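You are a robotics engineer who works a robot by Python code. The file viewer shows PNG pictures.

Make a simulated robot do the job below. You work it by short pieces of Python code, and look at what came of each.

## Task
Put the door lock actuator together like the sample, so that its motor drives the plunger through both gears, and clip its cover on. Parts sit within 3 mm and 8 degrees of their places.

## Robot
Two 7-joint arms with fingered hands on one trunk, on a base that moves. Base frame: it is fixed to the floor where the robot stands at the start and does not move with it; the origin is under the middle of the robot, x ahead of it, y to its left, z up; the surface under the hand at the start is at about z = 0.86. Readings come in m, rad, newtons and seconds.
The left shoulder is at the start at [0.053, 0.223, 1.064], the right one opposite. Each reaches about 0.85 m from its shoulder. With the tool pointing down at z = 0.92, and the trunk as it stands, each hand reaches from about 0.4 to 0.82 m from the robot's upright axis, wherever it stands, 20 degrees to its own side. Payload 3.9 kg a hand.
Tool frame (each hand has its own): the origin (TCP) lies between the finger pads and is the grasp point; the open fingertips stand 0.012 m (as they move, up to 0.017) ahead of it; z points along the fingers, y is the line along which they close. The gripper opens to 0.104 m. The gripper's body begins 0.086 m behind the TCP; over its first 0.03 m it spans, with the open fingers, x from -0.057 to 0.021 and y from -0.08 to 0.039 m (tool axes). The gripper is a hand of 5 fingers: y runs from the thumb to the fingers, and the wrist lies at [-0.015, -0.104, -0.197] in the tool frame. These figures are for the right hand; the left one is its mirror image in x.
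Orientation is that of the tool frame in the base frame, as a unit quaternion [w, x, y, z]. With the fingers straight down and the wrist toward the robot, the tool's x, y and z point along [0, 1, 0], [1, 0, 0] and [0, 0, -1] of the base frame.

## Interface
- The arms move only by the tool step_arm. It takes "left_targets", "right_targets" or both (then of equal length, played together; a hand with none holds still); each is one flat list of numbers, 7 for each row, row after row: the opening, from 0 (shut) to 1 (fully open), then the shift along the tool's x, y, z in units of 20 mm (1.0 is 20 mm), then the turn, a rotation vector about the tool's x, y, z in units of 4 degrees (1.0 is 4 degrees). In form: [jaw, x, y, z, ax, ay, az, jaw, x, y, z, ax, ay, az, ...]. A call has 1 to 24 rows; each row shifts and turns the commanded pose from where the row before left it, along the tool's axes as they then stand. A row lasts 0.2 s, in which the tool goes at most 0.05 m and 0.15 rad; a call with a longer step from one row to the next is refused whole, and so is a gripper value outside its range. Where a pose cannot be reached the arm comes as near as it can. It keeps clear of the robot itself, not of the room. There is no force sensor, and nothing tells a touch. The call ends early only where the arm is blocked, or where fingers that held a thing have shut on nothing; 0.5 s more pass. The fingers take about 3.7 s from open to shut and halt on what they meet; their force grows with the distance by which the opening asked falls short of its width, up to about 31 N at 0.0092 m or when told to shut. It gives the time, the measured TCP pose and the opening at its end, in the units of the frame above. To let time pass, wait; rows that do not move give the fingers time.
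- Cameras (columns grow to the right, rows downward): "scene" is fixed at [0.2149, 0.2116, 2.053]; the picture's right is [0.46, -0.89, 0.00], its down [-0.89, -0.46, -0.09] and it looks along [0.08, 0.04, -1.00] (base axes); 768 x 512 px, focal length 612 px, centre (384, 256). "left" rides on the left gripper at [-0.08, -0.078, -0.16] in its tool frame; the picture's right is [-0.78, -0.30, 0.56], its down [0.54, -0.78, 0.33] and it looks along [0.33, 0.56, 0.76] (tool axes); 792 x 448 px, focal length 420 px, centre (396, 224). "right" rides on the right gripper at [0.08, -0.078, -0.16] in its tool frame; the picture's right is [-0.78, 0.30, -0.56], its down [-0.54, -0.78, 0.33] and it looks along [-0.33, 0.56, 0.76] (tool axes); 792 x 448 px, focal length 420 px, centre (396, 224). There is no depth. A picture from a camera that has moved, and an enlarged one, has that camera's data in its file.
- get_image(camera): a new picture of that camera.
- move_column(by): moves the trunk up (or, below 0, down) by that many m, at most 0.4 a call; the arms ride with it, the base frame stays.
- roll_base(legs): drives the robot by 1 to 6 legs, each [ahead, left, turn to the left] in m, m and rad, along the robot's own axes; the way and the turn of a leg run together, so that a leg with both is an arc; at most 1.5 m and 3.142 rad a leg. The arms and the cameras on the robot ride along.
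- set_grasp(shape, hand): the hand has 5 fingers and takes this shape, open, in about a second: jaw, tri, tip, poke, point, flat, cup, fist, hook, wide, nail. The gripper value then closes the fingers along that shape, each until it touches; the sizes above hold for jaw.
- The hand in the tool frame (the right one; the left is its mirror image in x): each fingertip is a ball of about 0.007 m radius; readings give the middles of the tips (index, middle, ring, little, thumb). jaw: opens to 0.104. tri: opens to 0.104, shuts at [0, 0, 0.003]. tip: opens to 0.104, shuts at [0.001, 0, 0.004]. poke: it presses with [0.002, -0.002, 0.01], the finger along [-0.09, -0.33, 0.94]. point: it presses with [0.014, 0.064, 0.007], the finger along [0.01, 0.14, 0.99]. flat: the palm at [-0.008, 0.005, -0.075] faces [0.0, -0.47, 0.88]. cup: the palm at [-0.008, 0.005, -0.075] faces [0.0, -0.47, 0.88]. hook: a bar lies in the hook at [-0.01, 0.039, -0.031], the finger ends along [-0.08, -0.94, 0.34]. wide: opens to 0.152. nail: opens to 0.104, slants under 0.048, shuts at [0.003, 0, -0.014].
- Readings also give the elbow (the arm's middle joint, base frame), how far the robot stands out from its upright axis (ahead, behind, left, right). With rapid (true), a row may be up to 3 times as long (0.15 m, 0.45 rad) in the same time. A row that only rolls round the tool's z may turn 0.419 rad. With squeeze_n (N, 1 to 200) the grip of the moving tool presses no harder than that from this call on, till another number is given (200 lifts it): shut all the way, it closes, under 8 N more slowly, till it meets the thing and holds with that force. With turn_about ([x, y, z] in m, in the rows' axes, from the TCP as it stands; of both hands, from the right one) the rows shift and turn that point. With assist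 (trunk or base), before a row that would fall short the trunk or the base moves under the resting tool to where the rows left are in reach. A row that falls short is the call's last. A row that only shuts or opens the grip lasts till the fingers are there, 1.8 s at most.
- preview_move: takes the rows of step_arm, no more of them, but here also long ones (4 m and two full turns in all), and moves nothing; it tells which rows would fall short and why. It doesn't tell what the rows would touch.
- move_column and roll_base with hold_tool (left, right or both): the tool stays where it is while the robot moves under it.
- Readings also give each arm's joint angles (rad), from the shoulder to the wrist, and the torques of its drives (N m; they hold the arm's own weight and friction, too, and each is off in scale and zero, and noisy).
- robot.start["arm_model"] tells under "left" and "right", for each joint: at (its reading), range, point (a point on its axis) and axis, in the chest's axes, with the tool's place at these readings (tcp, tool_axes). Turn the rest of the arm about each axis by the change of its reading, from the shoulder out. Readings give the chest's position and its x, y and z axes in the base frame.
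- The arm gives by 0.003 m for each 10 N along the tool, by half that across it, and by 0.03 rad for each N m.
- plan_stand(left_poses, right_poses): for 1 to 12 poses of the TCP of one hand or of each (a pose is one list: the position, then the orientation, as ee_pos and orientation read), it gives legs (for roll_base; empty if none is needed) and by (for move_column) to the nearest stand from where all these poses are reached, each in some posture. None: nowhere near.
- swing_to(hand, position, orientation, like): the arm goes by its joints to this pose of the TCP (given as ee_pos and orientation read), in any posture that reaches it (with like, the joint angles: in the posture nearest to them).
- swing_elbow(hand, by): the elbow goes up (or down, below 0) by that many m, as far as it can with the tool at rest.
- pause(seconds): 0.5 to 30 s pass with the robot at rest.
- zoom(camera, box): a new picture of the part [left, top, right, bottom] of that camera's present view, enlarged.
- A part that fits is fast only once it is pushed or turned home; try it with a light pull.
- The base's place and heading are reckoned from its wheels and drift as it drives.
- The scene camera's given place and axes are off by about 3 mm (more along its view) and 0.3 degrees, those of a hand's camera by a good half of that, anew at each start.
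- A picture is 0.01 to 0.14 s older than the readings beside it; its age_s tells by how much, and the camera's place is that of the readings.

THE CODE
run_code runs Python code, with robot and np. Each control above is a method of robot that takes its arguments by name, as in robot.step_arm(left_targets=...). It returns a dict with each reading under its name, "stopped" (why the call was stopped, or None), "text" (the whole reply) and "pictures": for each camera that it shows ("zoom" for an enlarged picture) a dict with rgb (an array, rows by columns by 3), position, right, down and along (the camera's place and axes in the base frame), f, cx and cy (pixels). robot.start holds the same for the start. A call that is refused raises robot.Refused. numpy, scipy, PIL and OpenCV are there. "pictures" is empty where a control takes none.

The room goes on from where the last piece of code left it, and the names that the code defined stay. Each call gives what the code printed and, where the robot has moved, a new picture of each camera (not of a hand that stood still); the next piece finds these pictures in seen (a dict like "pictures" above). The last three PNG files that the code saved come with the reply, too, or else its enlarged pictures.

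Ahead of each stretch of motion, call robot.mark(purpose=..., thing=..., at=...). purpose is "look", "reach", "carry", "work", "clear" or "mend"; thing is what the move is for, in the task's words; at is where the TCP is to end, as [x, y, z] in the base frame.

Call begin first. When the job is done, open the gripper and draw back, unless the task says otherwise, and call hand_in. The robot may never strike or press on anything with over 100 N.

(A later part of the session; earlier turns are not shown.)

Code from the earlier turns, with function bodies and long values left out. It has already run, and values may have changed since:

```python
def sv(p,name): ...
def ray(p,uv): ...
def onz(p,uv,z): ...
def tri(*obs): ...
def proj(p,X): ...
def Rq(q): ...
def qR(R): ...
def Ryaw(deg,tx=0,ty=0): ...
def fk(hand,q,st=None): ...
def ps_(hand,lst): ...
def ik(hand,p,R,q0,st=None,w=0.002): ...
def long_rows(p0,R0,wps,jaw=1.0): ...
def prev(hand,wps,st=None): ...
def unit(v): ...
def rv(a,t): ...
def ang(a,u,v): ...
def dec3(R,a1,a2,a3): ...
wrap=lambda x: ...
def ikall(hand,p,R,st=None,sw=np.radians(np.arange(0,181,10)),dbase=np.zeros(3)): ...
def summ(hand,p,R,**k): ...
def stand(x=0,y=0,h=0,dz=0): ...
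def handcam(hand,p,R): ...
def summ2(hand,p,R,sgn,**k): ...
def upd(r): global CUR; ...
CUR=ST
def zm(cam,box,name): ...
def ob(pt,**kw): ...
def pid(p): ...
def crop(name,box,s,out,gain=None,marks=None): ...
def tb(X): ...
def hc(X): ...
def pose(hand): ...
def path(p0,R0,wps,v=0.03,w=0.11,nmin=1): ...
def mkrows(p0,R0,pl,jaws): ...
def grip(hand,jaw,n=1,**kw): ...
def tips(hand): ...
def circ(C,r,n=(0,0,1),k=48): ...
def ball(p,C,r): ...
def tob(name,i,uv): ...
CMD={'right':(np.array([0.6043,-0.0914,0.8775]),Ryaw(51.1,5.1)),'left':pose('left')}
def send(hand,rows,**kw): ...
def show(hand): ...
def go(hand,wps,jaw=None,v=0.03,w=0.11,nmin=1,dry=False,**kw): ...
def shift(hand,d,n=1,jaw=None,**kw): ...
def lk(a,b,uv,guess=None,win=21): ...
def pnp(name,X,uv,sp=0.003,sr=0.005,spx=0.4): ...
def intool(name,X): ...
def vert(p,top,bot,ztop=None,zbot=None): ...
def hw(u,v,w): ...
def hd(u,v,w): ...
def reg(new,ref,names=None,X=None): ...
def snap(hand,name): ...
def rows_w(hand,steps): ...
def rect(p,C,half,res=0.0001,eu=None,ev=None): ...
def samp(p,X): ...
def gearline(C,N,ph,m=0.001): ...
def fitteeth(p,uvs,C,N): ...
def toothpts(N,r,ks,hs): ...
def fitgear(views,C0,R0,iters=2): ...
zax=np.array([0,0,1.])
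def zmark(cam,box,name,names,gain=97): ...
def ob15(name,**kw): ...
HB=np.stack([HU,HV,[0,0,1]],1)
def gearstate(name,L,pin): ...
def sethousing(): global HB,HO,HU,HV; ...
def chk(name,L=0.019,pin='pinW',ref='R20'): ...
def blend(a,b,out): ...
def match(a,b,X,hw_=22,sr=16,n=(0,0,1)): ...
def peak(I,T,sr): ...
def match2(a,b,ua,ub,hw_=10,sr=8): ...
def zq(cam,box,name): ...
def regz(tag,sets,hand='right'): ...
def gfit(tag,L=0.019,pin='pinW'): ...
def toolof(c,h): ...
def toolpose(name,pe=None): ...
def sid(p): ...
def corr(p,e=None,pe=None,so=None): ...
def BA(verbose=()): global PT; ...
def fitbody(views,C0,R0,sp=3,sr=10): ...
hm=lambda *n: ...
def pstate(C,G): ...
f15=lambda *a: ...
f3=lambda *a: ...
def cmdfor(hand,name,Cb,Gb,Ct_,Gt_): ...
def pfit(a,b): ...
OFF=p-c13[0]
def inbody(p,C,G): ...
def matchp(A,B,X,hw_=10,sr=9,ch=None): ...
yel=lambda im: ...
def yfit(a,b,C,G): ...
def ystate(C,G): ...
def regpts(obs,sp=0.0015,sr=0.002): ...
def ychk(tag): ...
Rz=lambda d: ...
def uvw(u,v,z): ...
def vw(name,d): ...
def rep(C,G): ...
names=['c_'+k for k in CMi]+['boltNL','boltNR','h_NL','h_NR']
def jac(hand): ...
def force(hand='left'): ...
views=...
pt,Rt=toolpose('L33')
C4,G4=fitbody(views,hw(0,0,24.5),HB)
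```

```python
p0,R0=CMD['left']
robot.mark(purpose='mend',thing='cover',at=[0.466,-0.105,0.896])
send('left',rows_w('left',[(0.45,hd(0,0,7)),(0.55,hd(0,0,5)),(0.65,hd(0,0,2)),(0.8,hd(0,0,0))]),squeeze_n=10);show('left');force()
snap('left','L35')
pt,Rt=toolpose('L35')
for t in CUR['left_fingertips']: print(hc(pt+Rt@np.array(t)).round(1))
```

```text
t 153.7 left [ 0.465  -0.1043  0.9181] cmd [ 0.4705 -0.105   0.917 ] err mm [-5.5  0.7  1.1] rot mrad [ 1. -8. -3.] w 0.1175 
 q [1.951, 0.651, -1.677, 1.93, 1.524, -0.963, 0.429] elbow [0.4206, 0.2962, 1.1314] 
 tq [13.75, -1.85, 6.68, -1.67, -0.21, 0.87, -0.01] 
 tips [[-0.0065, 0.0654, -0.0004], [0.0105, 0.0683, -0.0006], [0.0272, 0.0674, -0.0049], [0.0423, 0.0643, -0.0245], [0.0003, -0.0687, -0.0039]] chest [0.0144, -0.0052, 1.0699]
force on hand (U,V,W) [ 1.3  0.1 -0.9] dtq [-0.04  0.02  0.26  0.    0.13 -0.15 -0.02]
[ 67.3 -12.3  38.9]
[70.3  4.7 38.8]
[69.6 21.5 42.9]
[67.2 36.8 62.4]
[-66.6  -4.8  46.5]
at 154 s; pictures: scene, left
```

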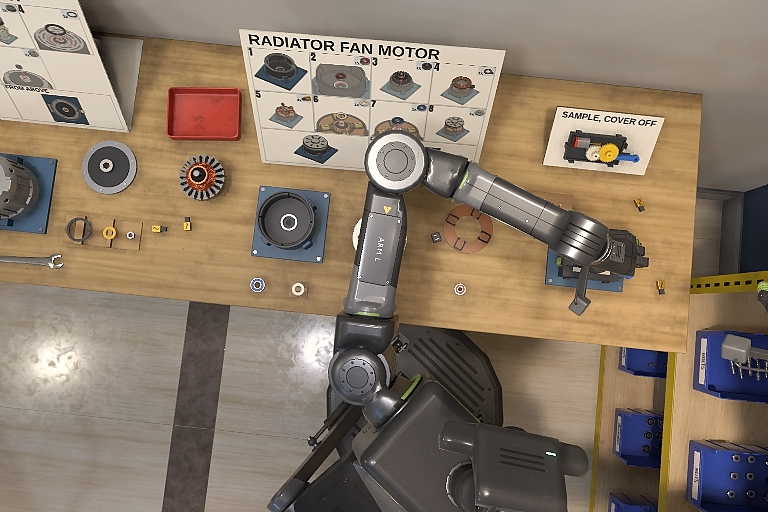

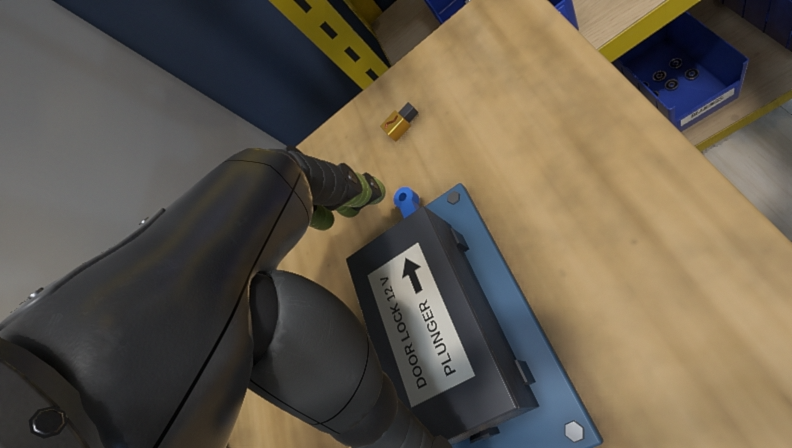

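```python
p0,R0=CMD['left']
Rg=rv(HB[:,1],-np.radians(3.1))@rv(HB[:,0],np.radians(1.0))@R0
print((HB.T@Rg).round(3))
pg=p0+hd(-1.6,0,0);pg[2]=0.8942
robot.mark(purpose='reach',thing='cover',at=(pg+OFF).round(4).tolist())
go('left',[(pg,Rg)],v=0.007,w=0.03)
pt,Rt=pose('left')
for t in CUR['left_fingertips']: print(hc(pt+Rt@np.array(t)).round(1))
force()
send('left',rows_w('left',[(0,hd(0,0,0))]),squeeze_n=10);show('left');force()
snap('left','L36')
pt,Rt=toolpose('L36')
for t in CUR['left_fingertips']: print(hc(pt+Rt@np.array(t)).round(1))
zmark('left',[320,170,500,272],'za36',names)
zmark('left',[440,346,620,448],'zb36',names)
```

```text
[[ 0.003  1.     0.019]
 [ 1.    -0.003 -0.003]
 [-0.003  0.019 -1.   ]]
t 155.3 left [ 0.4669 -0.1013  0.8946] cmd [ 0.4699 -0.1035  0.8942] err mm [-3.   2.2  0.4] rot mrad [  2. -11.  -1.] w 0.1175 
 q [1.899, 0.688, -1.7, 1.988, 1.393, -0.892, 0.482] elbow [0.4204, 0.3069, 1.1095] 
 tq [14.43, -2.32, 6.75, -1.5, -0.14, 0.77, -0.06] 
 tips [[-0.0065, 0.0654, -0.0004], [0.0105, 0.0683, -0.0006], [0.0272, 0.0674, -0.0049], [0.0423, 0.0643, -0.0245], [0.0003, -0.0687, -0.0039]] chest [0.0143, -0.0051, 1.0699]
[64.5 -7.6 19.4]
[67.5  9.3 19.8]
[66.6 26.  24.2]
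[63.1 41.  43.9]
[-69.6  -0.3  20. ]
force on hand (U,V,W) [ 2.5  0.2 -1.7] dtq [ 0.64 -0.45  0.33  0.17  0.2  -0.25 -0.07]
t 156.9 left [ 0.4667 -0.1036  0.8971] cmd [ 0.4699 -0.1035  0.8942] err mm [-3.2 -0.1  2.9] rot mrad [ -0. -12.  -3.] w 0.1058 
 q [1.901, 0.686, -1.698, 1.984, 1.396, -0.894, 0.48] elbow [0.4209, 0.3048, 1.11] 
 tq [12.63, -1.8, 5.16, -0.63, 0.31, -0.12, -0.14] 
 tips [[-0.0061, 0.0585, 0.0029], [0.0107, 0.0556, 0.0037], [0.0287, 0.0553, 0.0004], [0.043, 0.0504, -0.0143], [-0.0001, -0.0607, -0.0009]] chest [0.0144, -0.0056, 1.0699]
force on hand (U,V,W) [6.6 0.7 0.6] dtq [-1.16  0.07 -1.26  1.04  0.65 -1.14 -0.15]
[60.6 -9.6 18. ]
[57.8  7.2 17.2]
[57.6 25.2 20.6]
[52.4 39.4 35.3]
[-58.6  -3.   19.2]
za36 {'c_TL': [54.0, 513.0], 'c_TR': [580.0, 131.0], 'c_TRlow': [734.0, 244.0], 'c_arrow': [444.0, 489.0], 'c_lab_TL': [188.0, 621.0], 'c_lab_TR': [532.0, 384.0], 'boltNR': [806.0, 94.0], 'h_NR': [732.0, 244.0]}
zb36 {'c_BR': [377.0, 384.0], 'c_BRlow': [535.0, 399.0], 'c_lab_BR': [91.0, 150.0], 'boltNL': [822.0, 587.0], 'h_NL': [532.0, 396.0]}
at 157 s; pictures: scene, left, za36.png, zb36.png
```

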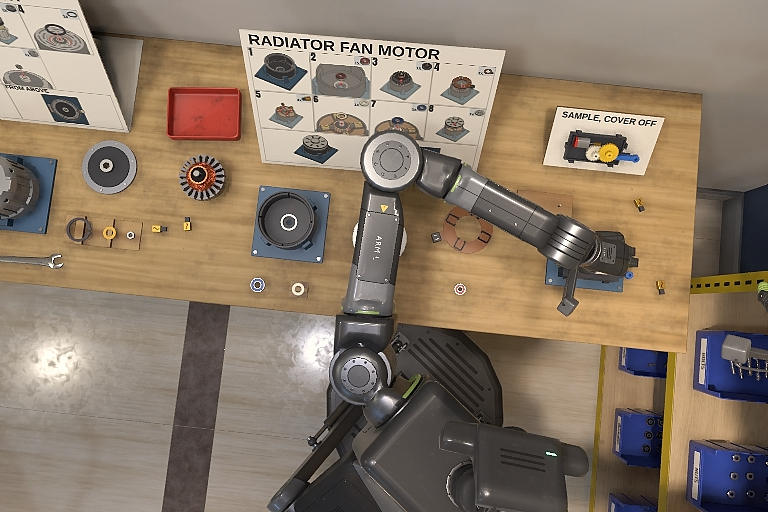

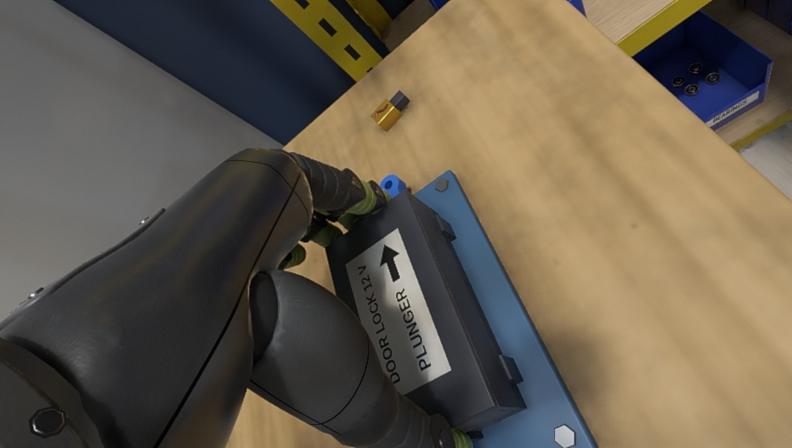

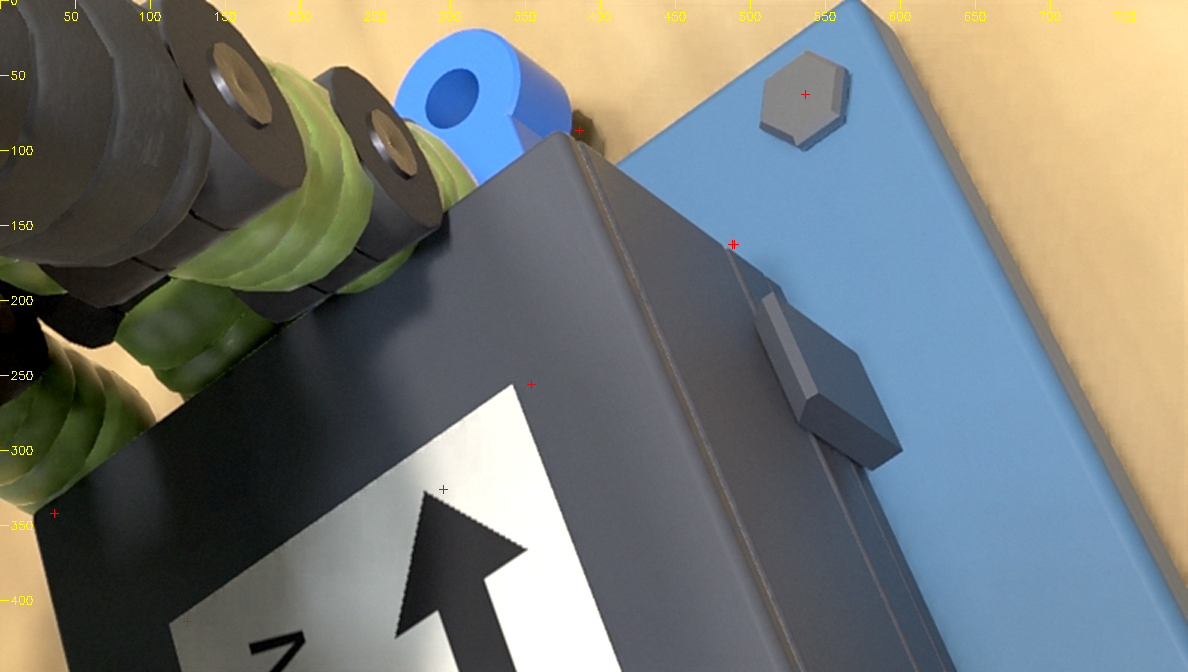

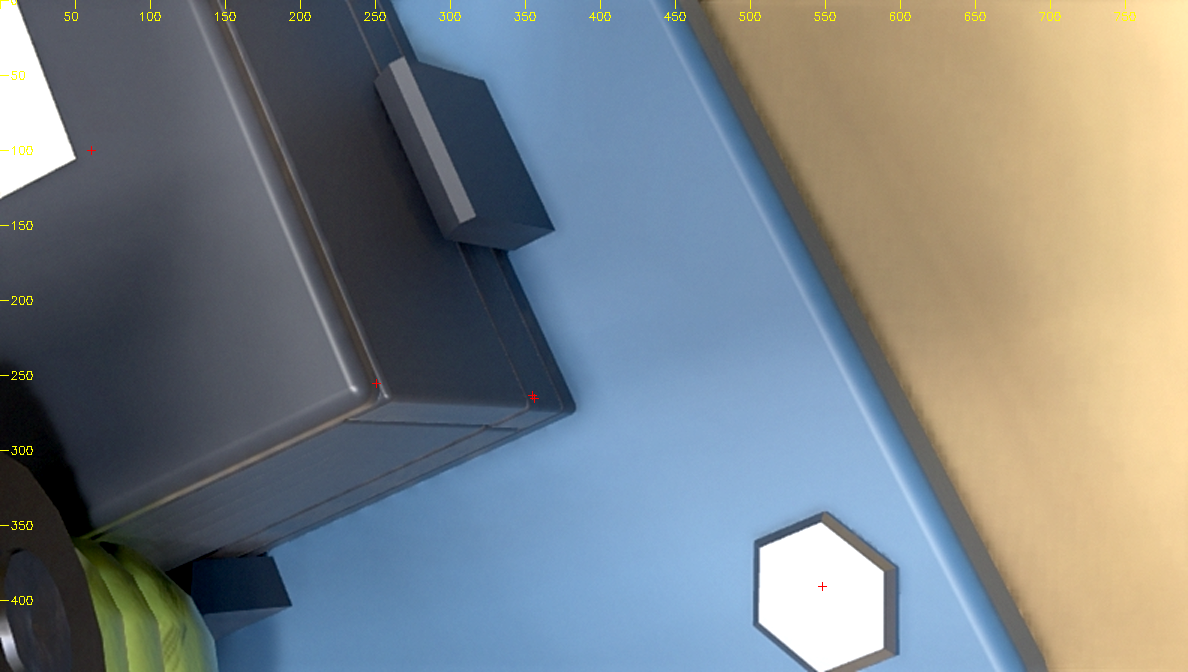

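```python
robot.mark(purpose='work',thing='cover',at=[0.466,-0.104,0.899])
send('left',rows_w('left',[(0,hd(0.5,0,2)),(0,hd(0.3,0,2)),(0,hd(0,0,1.8))]));show('left');force()
snap('left','L37')
pt,Rt=toolpose('L37')
for t in CUR['left_fingertips']: print(hc(pt+Rt@np.array(t)).round(1))
zmark('left',[320,170,500,272],'za37',names)
zmark('left',[440,346,620,448],'zb37',names)
```

```text
t 157.7 left [ 0.466  -0.1021  0.8983] cmd [ 0.4702 -0.1042  0.9   ] err mm [-4.2  2.1 -1.7] rot mrad [ 7. -6. -3.] w 0.1052 
 q [1.906, 0.682, -1.693, 1.983, 1.408, -0.904, 0.476] elbow [0.4227, 0.3081, 1.1127] 
 tq [15.86, -1.06, 8.53, -0.46, -0.22, 1.4, 0.06] 
 tips [[-0.0061, 0.0585, 0.0029], [0.0107, 0.0556, 0.0037], [0.0287, 0.0553, 0.0004], [0.0434, 0.0505, -0.0168], [0.0003, -0.0611, 0.0013]] chest [0.0158, -0.0049, 1.0709]
force on hand (U,V,W) [ 2.6  1.6 -6.3] dtq [2.07 0.81 2.11 1.21 0.12 0.38 0.05]
[ 59.6 -10.4  20. ]
[56.8  6.4 19.2]
[56.5 24.4 22.5]
[51.5 39.  39.7]
[-60.   -3.4  19.7]
za37 {'c_TL': [61.0, 516.0], 'c_TR': [582.0, 138.0], 'c_TRlow': [734.0, 249.0], 'c_arrow': [448.0, 493.0], 'c_lab_TL': [194.0, 623.0], 'c_lab_TR': [535.0, 389.0], 'boltNR': [804.0, 100.0], 'h_NR': [732.0, 249.0]}
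zb37 {'c_BR': [375.0, 372.0], 'c_BRlow': [529.0, 386.0], 'c_lab_BR': [94.0, 143.0], 'boltNL': [810.0, 570.0], 'h_NL': [526.0, 383.0]}
at 158 s; pictures: scene, za37.png, zb37.png
```

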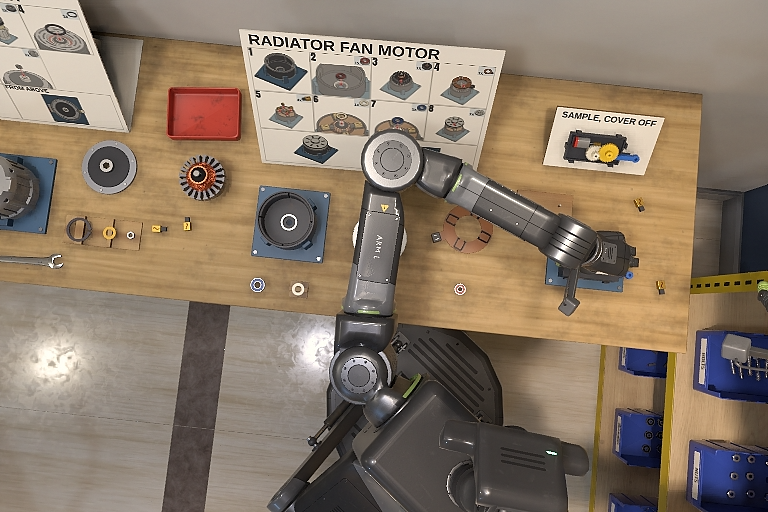

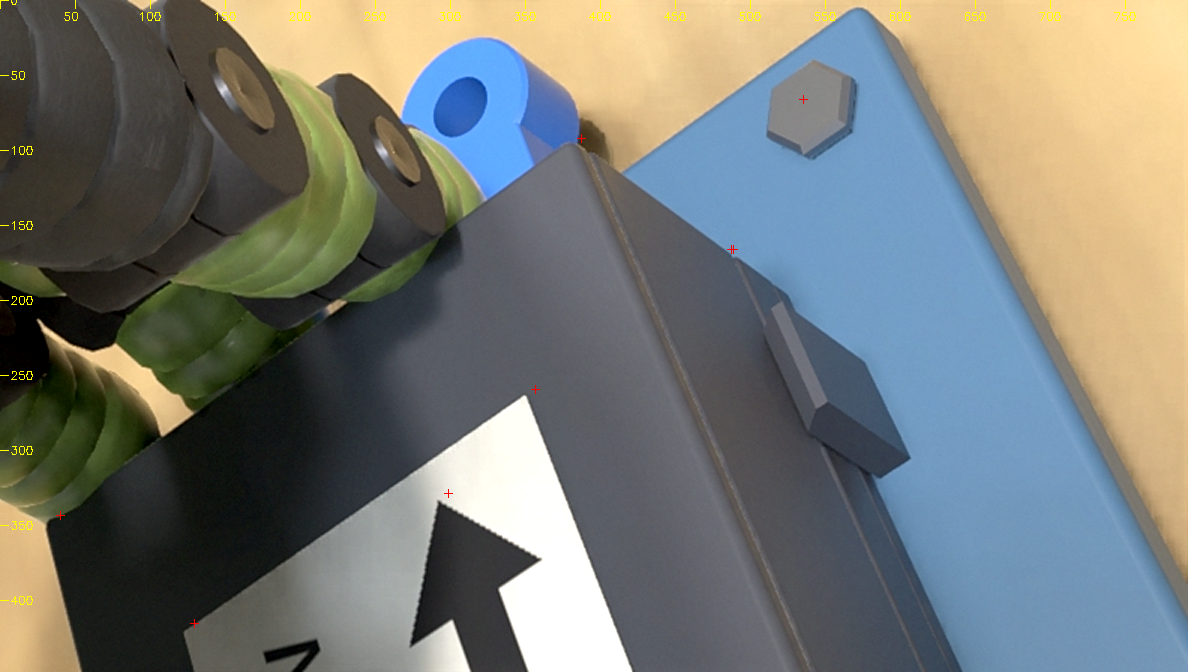

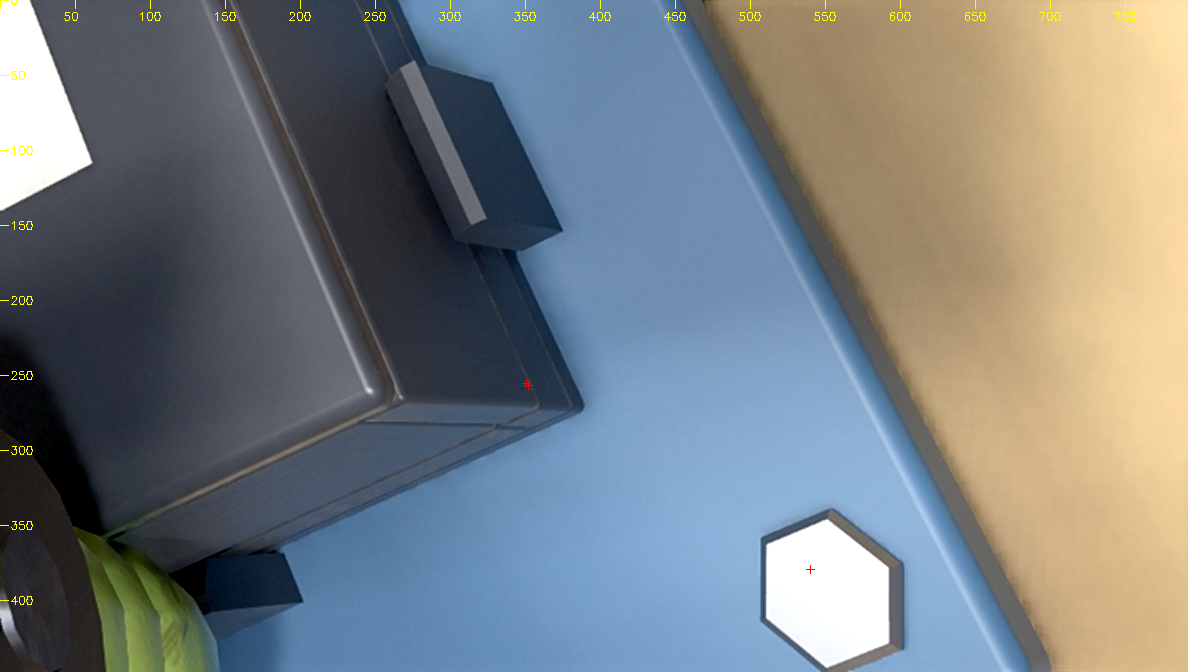

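```python
p0,R0=CMD['left']
pe_=p0+hd(-90,0,150)
robot.mark(purpose='clear',thing='cover',at=(pe_+OFF).round(4).tolist())
send('left',rows_w('left',[(0.85,hd(0,0,0))]));show('left')
if CUR['left_width']>0.115:
    go('left',[(p0+hd(0,0,35),R0),(p0+hd(-20,0,85),rv(zax,np.radians(4))@R0),(pe_,rv(zax,np.radians(16))@R0)],jaw=0.9,v=0.022)
snap('left','L38')
zm('scene',[530,215,680,315],'s38')
zm('scene',[490,85,720,238],'s38b')
```

```text
t 159.1 left [ 0.4656 -0.104   0.9019] cmd [ 0.4702 -0.1042  0.9   ] err mm [-4.6  0.2  1.9] rot mrad [  4. -11.  -3.] w 0.1292 
 q [1.908, 0.682, -1.691, 1.983, 1.408, -0.904, 0.476] elbow [0.4219, 0.3063, 1.1131] 
 tq [13.65, -1.18, 6.71, -1.49, -0.26, 0.89, -0.05] 
 tips [[-0.0059, 0.0703, -0.0057], [0.0106, 0.0717, -0.0028], [0.0284, 0.072, -0.0067], [0.0417, 0.0662, -0.0266], [0.0002, -0.0713, -0.0065]] chest [0.0133, -0.0045, 1.0709]
t 161.7 left [ 0.4329 -0.0198  1.0499] cmd [ 0.4382 -0.0201  1.05  ] err mm [-5.3  0.3 -0.1] rot mrad [-1. -7. -1.] w 0.1361 
 q [2.267, 0.883, -1.543, 2.129, 1.689, -1.234, 0.698] elbow [0.3685, 0.3761, 1.1798] 
 tq [10.44, -4.16, 5.41, -4.41, -0.46, 0.66, -0.11] 
 tips [[-0.006, 0.0754, -0.0079], [0.0111, 0.0764, -0.006], [0.0275, 0.076, -0.0104], [0.0433, 0.0699, -0.0288], [-0.0004, -0.0756, -0.0086]] chest [0.0143, -0.0039, 1.0692]
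at 162 s; pictures: scene, left, s38.png, s38b.png
```

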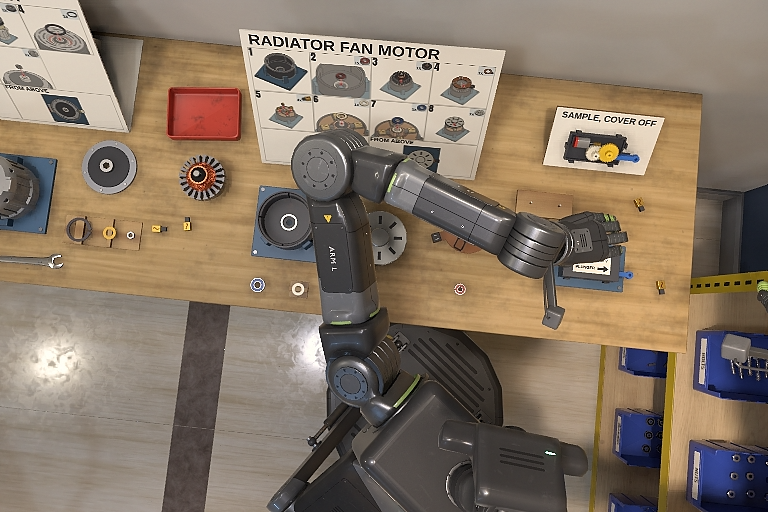

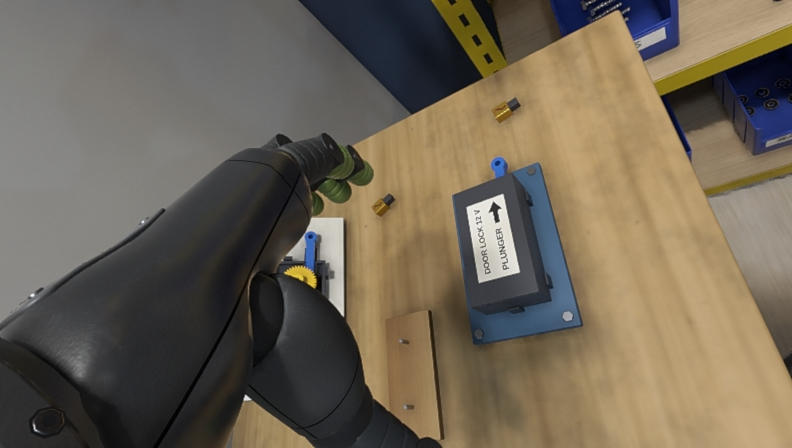

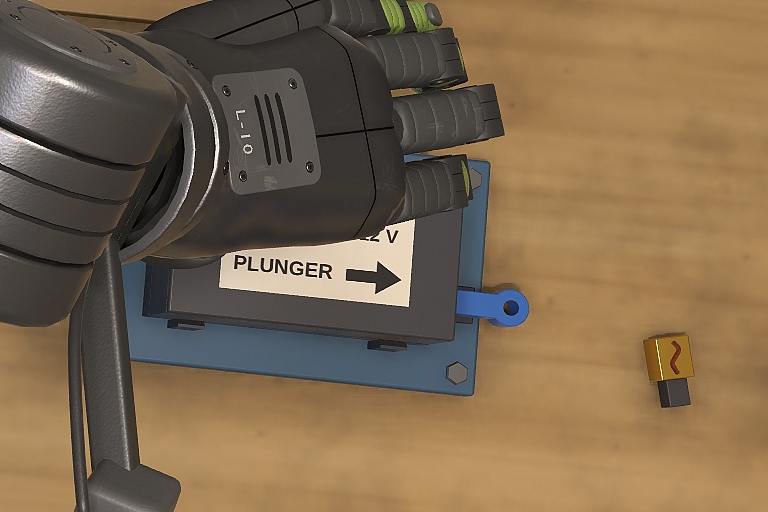

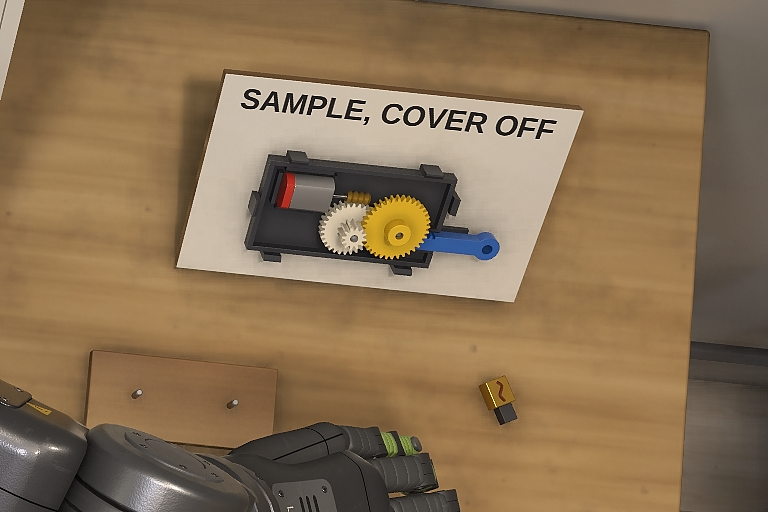

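```python
zmark('left',[350,150,704,350],'zf38',[])
from PIL import Image
a=robot.start['pictures']['scene']['rgb'];b=robot.get_image(camera='scene')['pictures']['scene']['rgb']
Image.fromarray(np.vstack([np.asarray(a)[:360],np.asarray(b)[:360]]).astype(np.uint8)).resize((1152,1080)).save('cmp.png')
regpts([('za37','boltNR',f15(807,106)),('za37','h_NR',f15(738,259)),('zb37','boltNL',f15(827,593)),('zb37','h_NL',f15(538,405))])
print('eye',hc(onz(corr('za37'),f15(460.5,107),hw(0,0,3.5)[2])))
print('eye scene',hc(onz(corr('s38'),np.array([511,308.]),hw(0,0,3.5)[2])),'bolt',hc(onz(corr('s38'),np.array([457,371.5]),PT['boltNR'][2])))
```

```text
zf38 {}
res [ 1.1  0.7 -1.  -0.8 -0.6  0.2  0.6 -0.2] [-0.3 -0.7  1.4  0.3  0.1  0.8]
eye [ 81.6 -11.2   3.5]
eye scene [ 81.4 -11.2   3.5] bolt [ 67.1 -36.3  -7.4]
at 162 s; pictures: zf38.png, cmp.png
```

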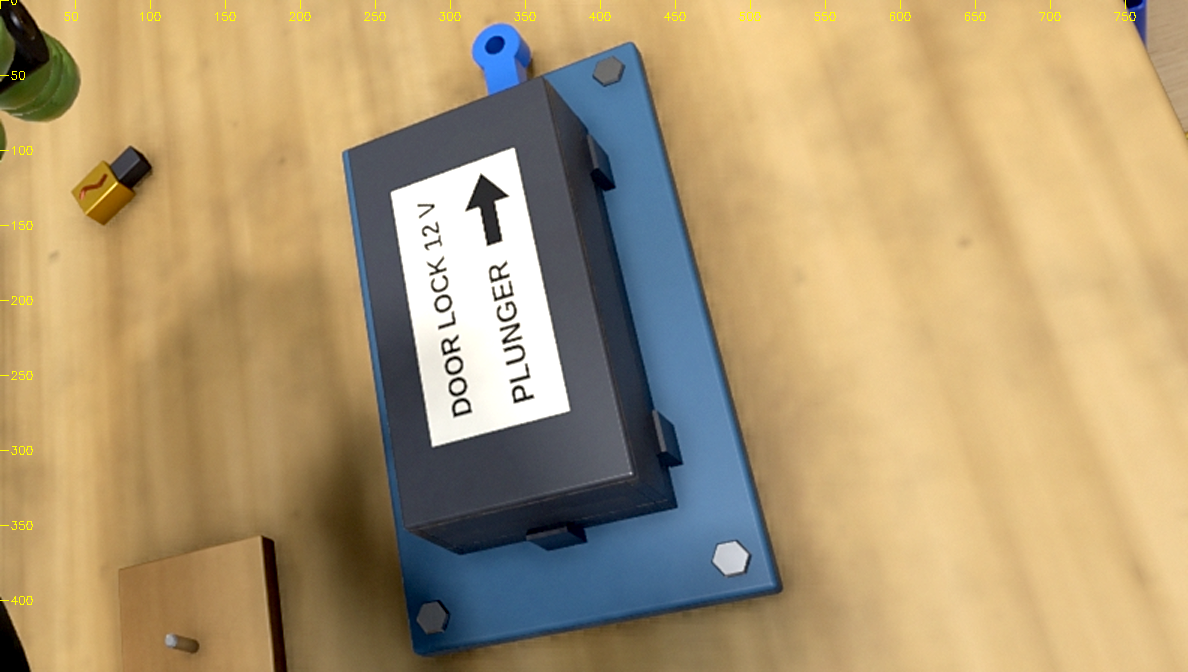

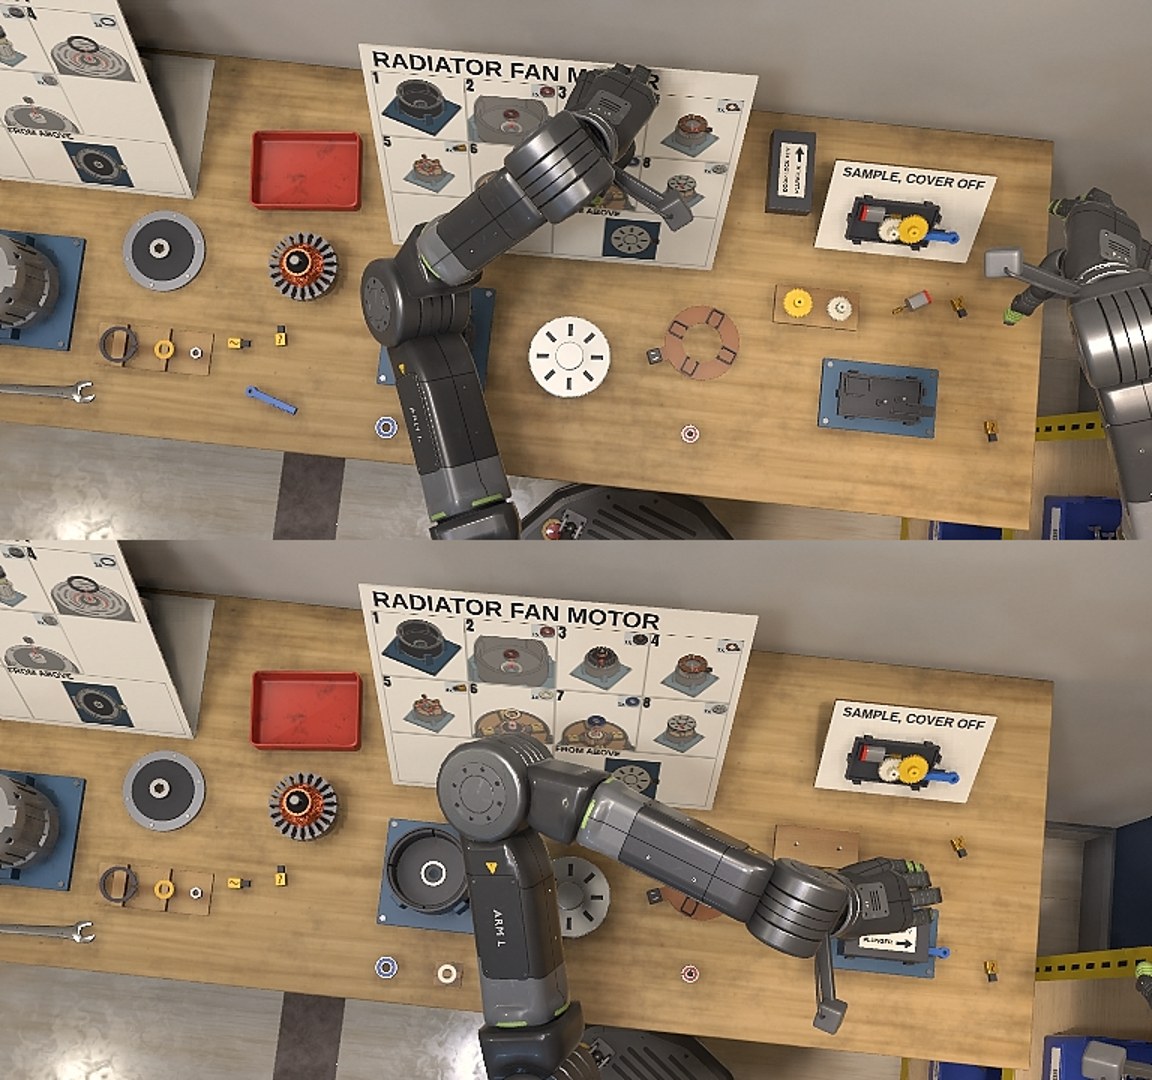

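Request:
hand_in()

```text
Handed in.
```

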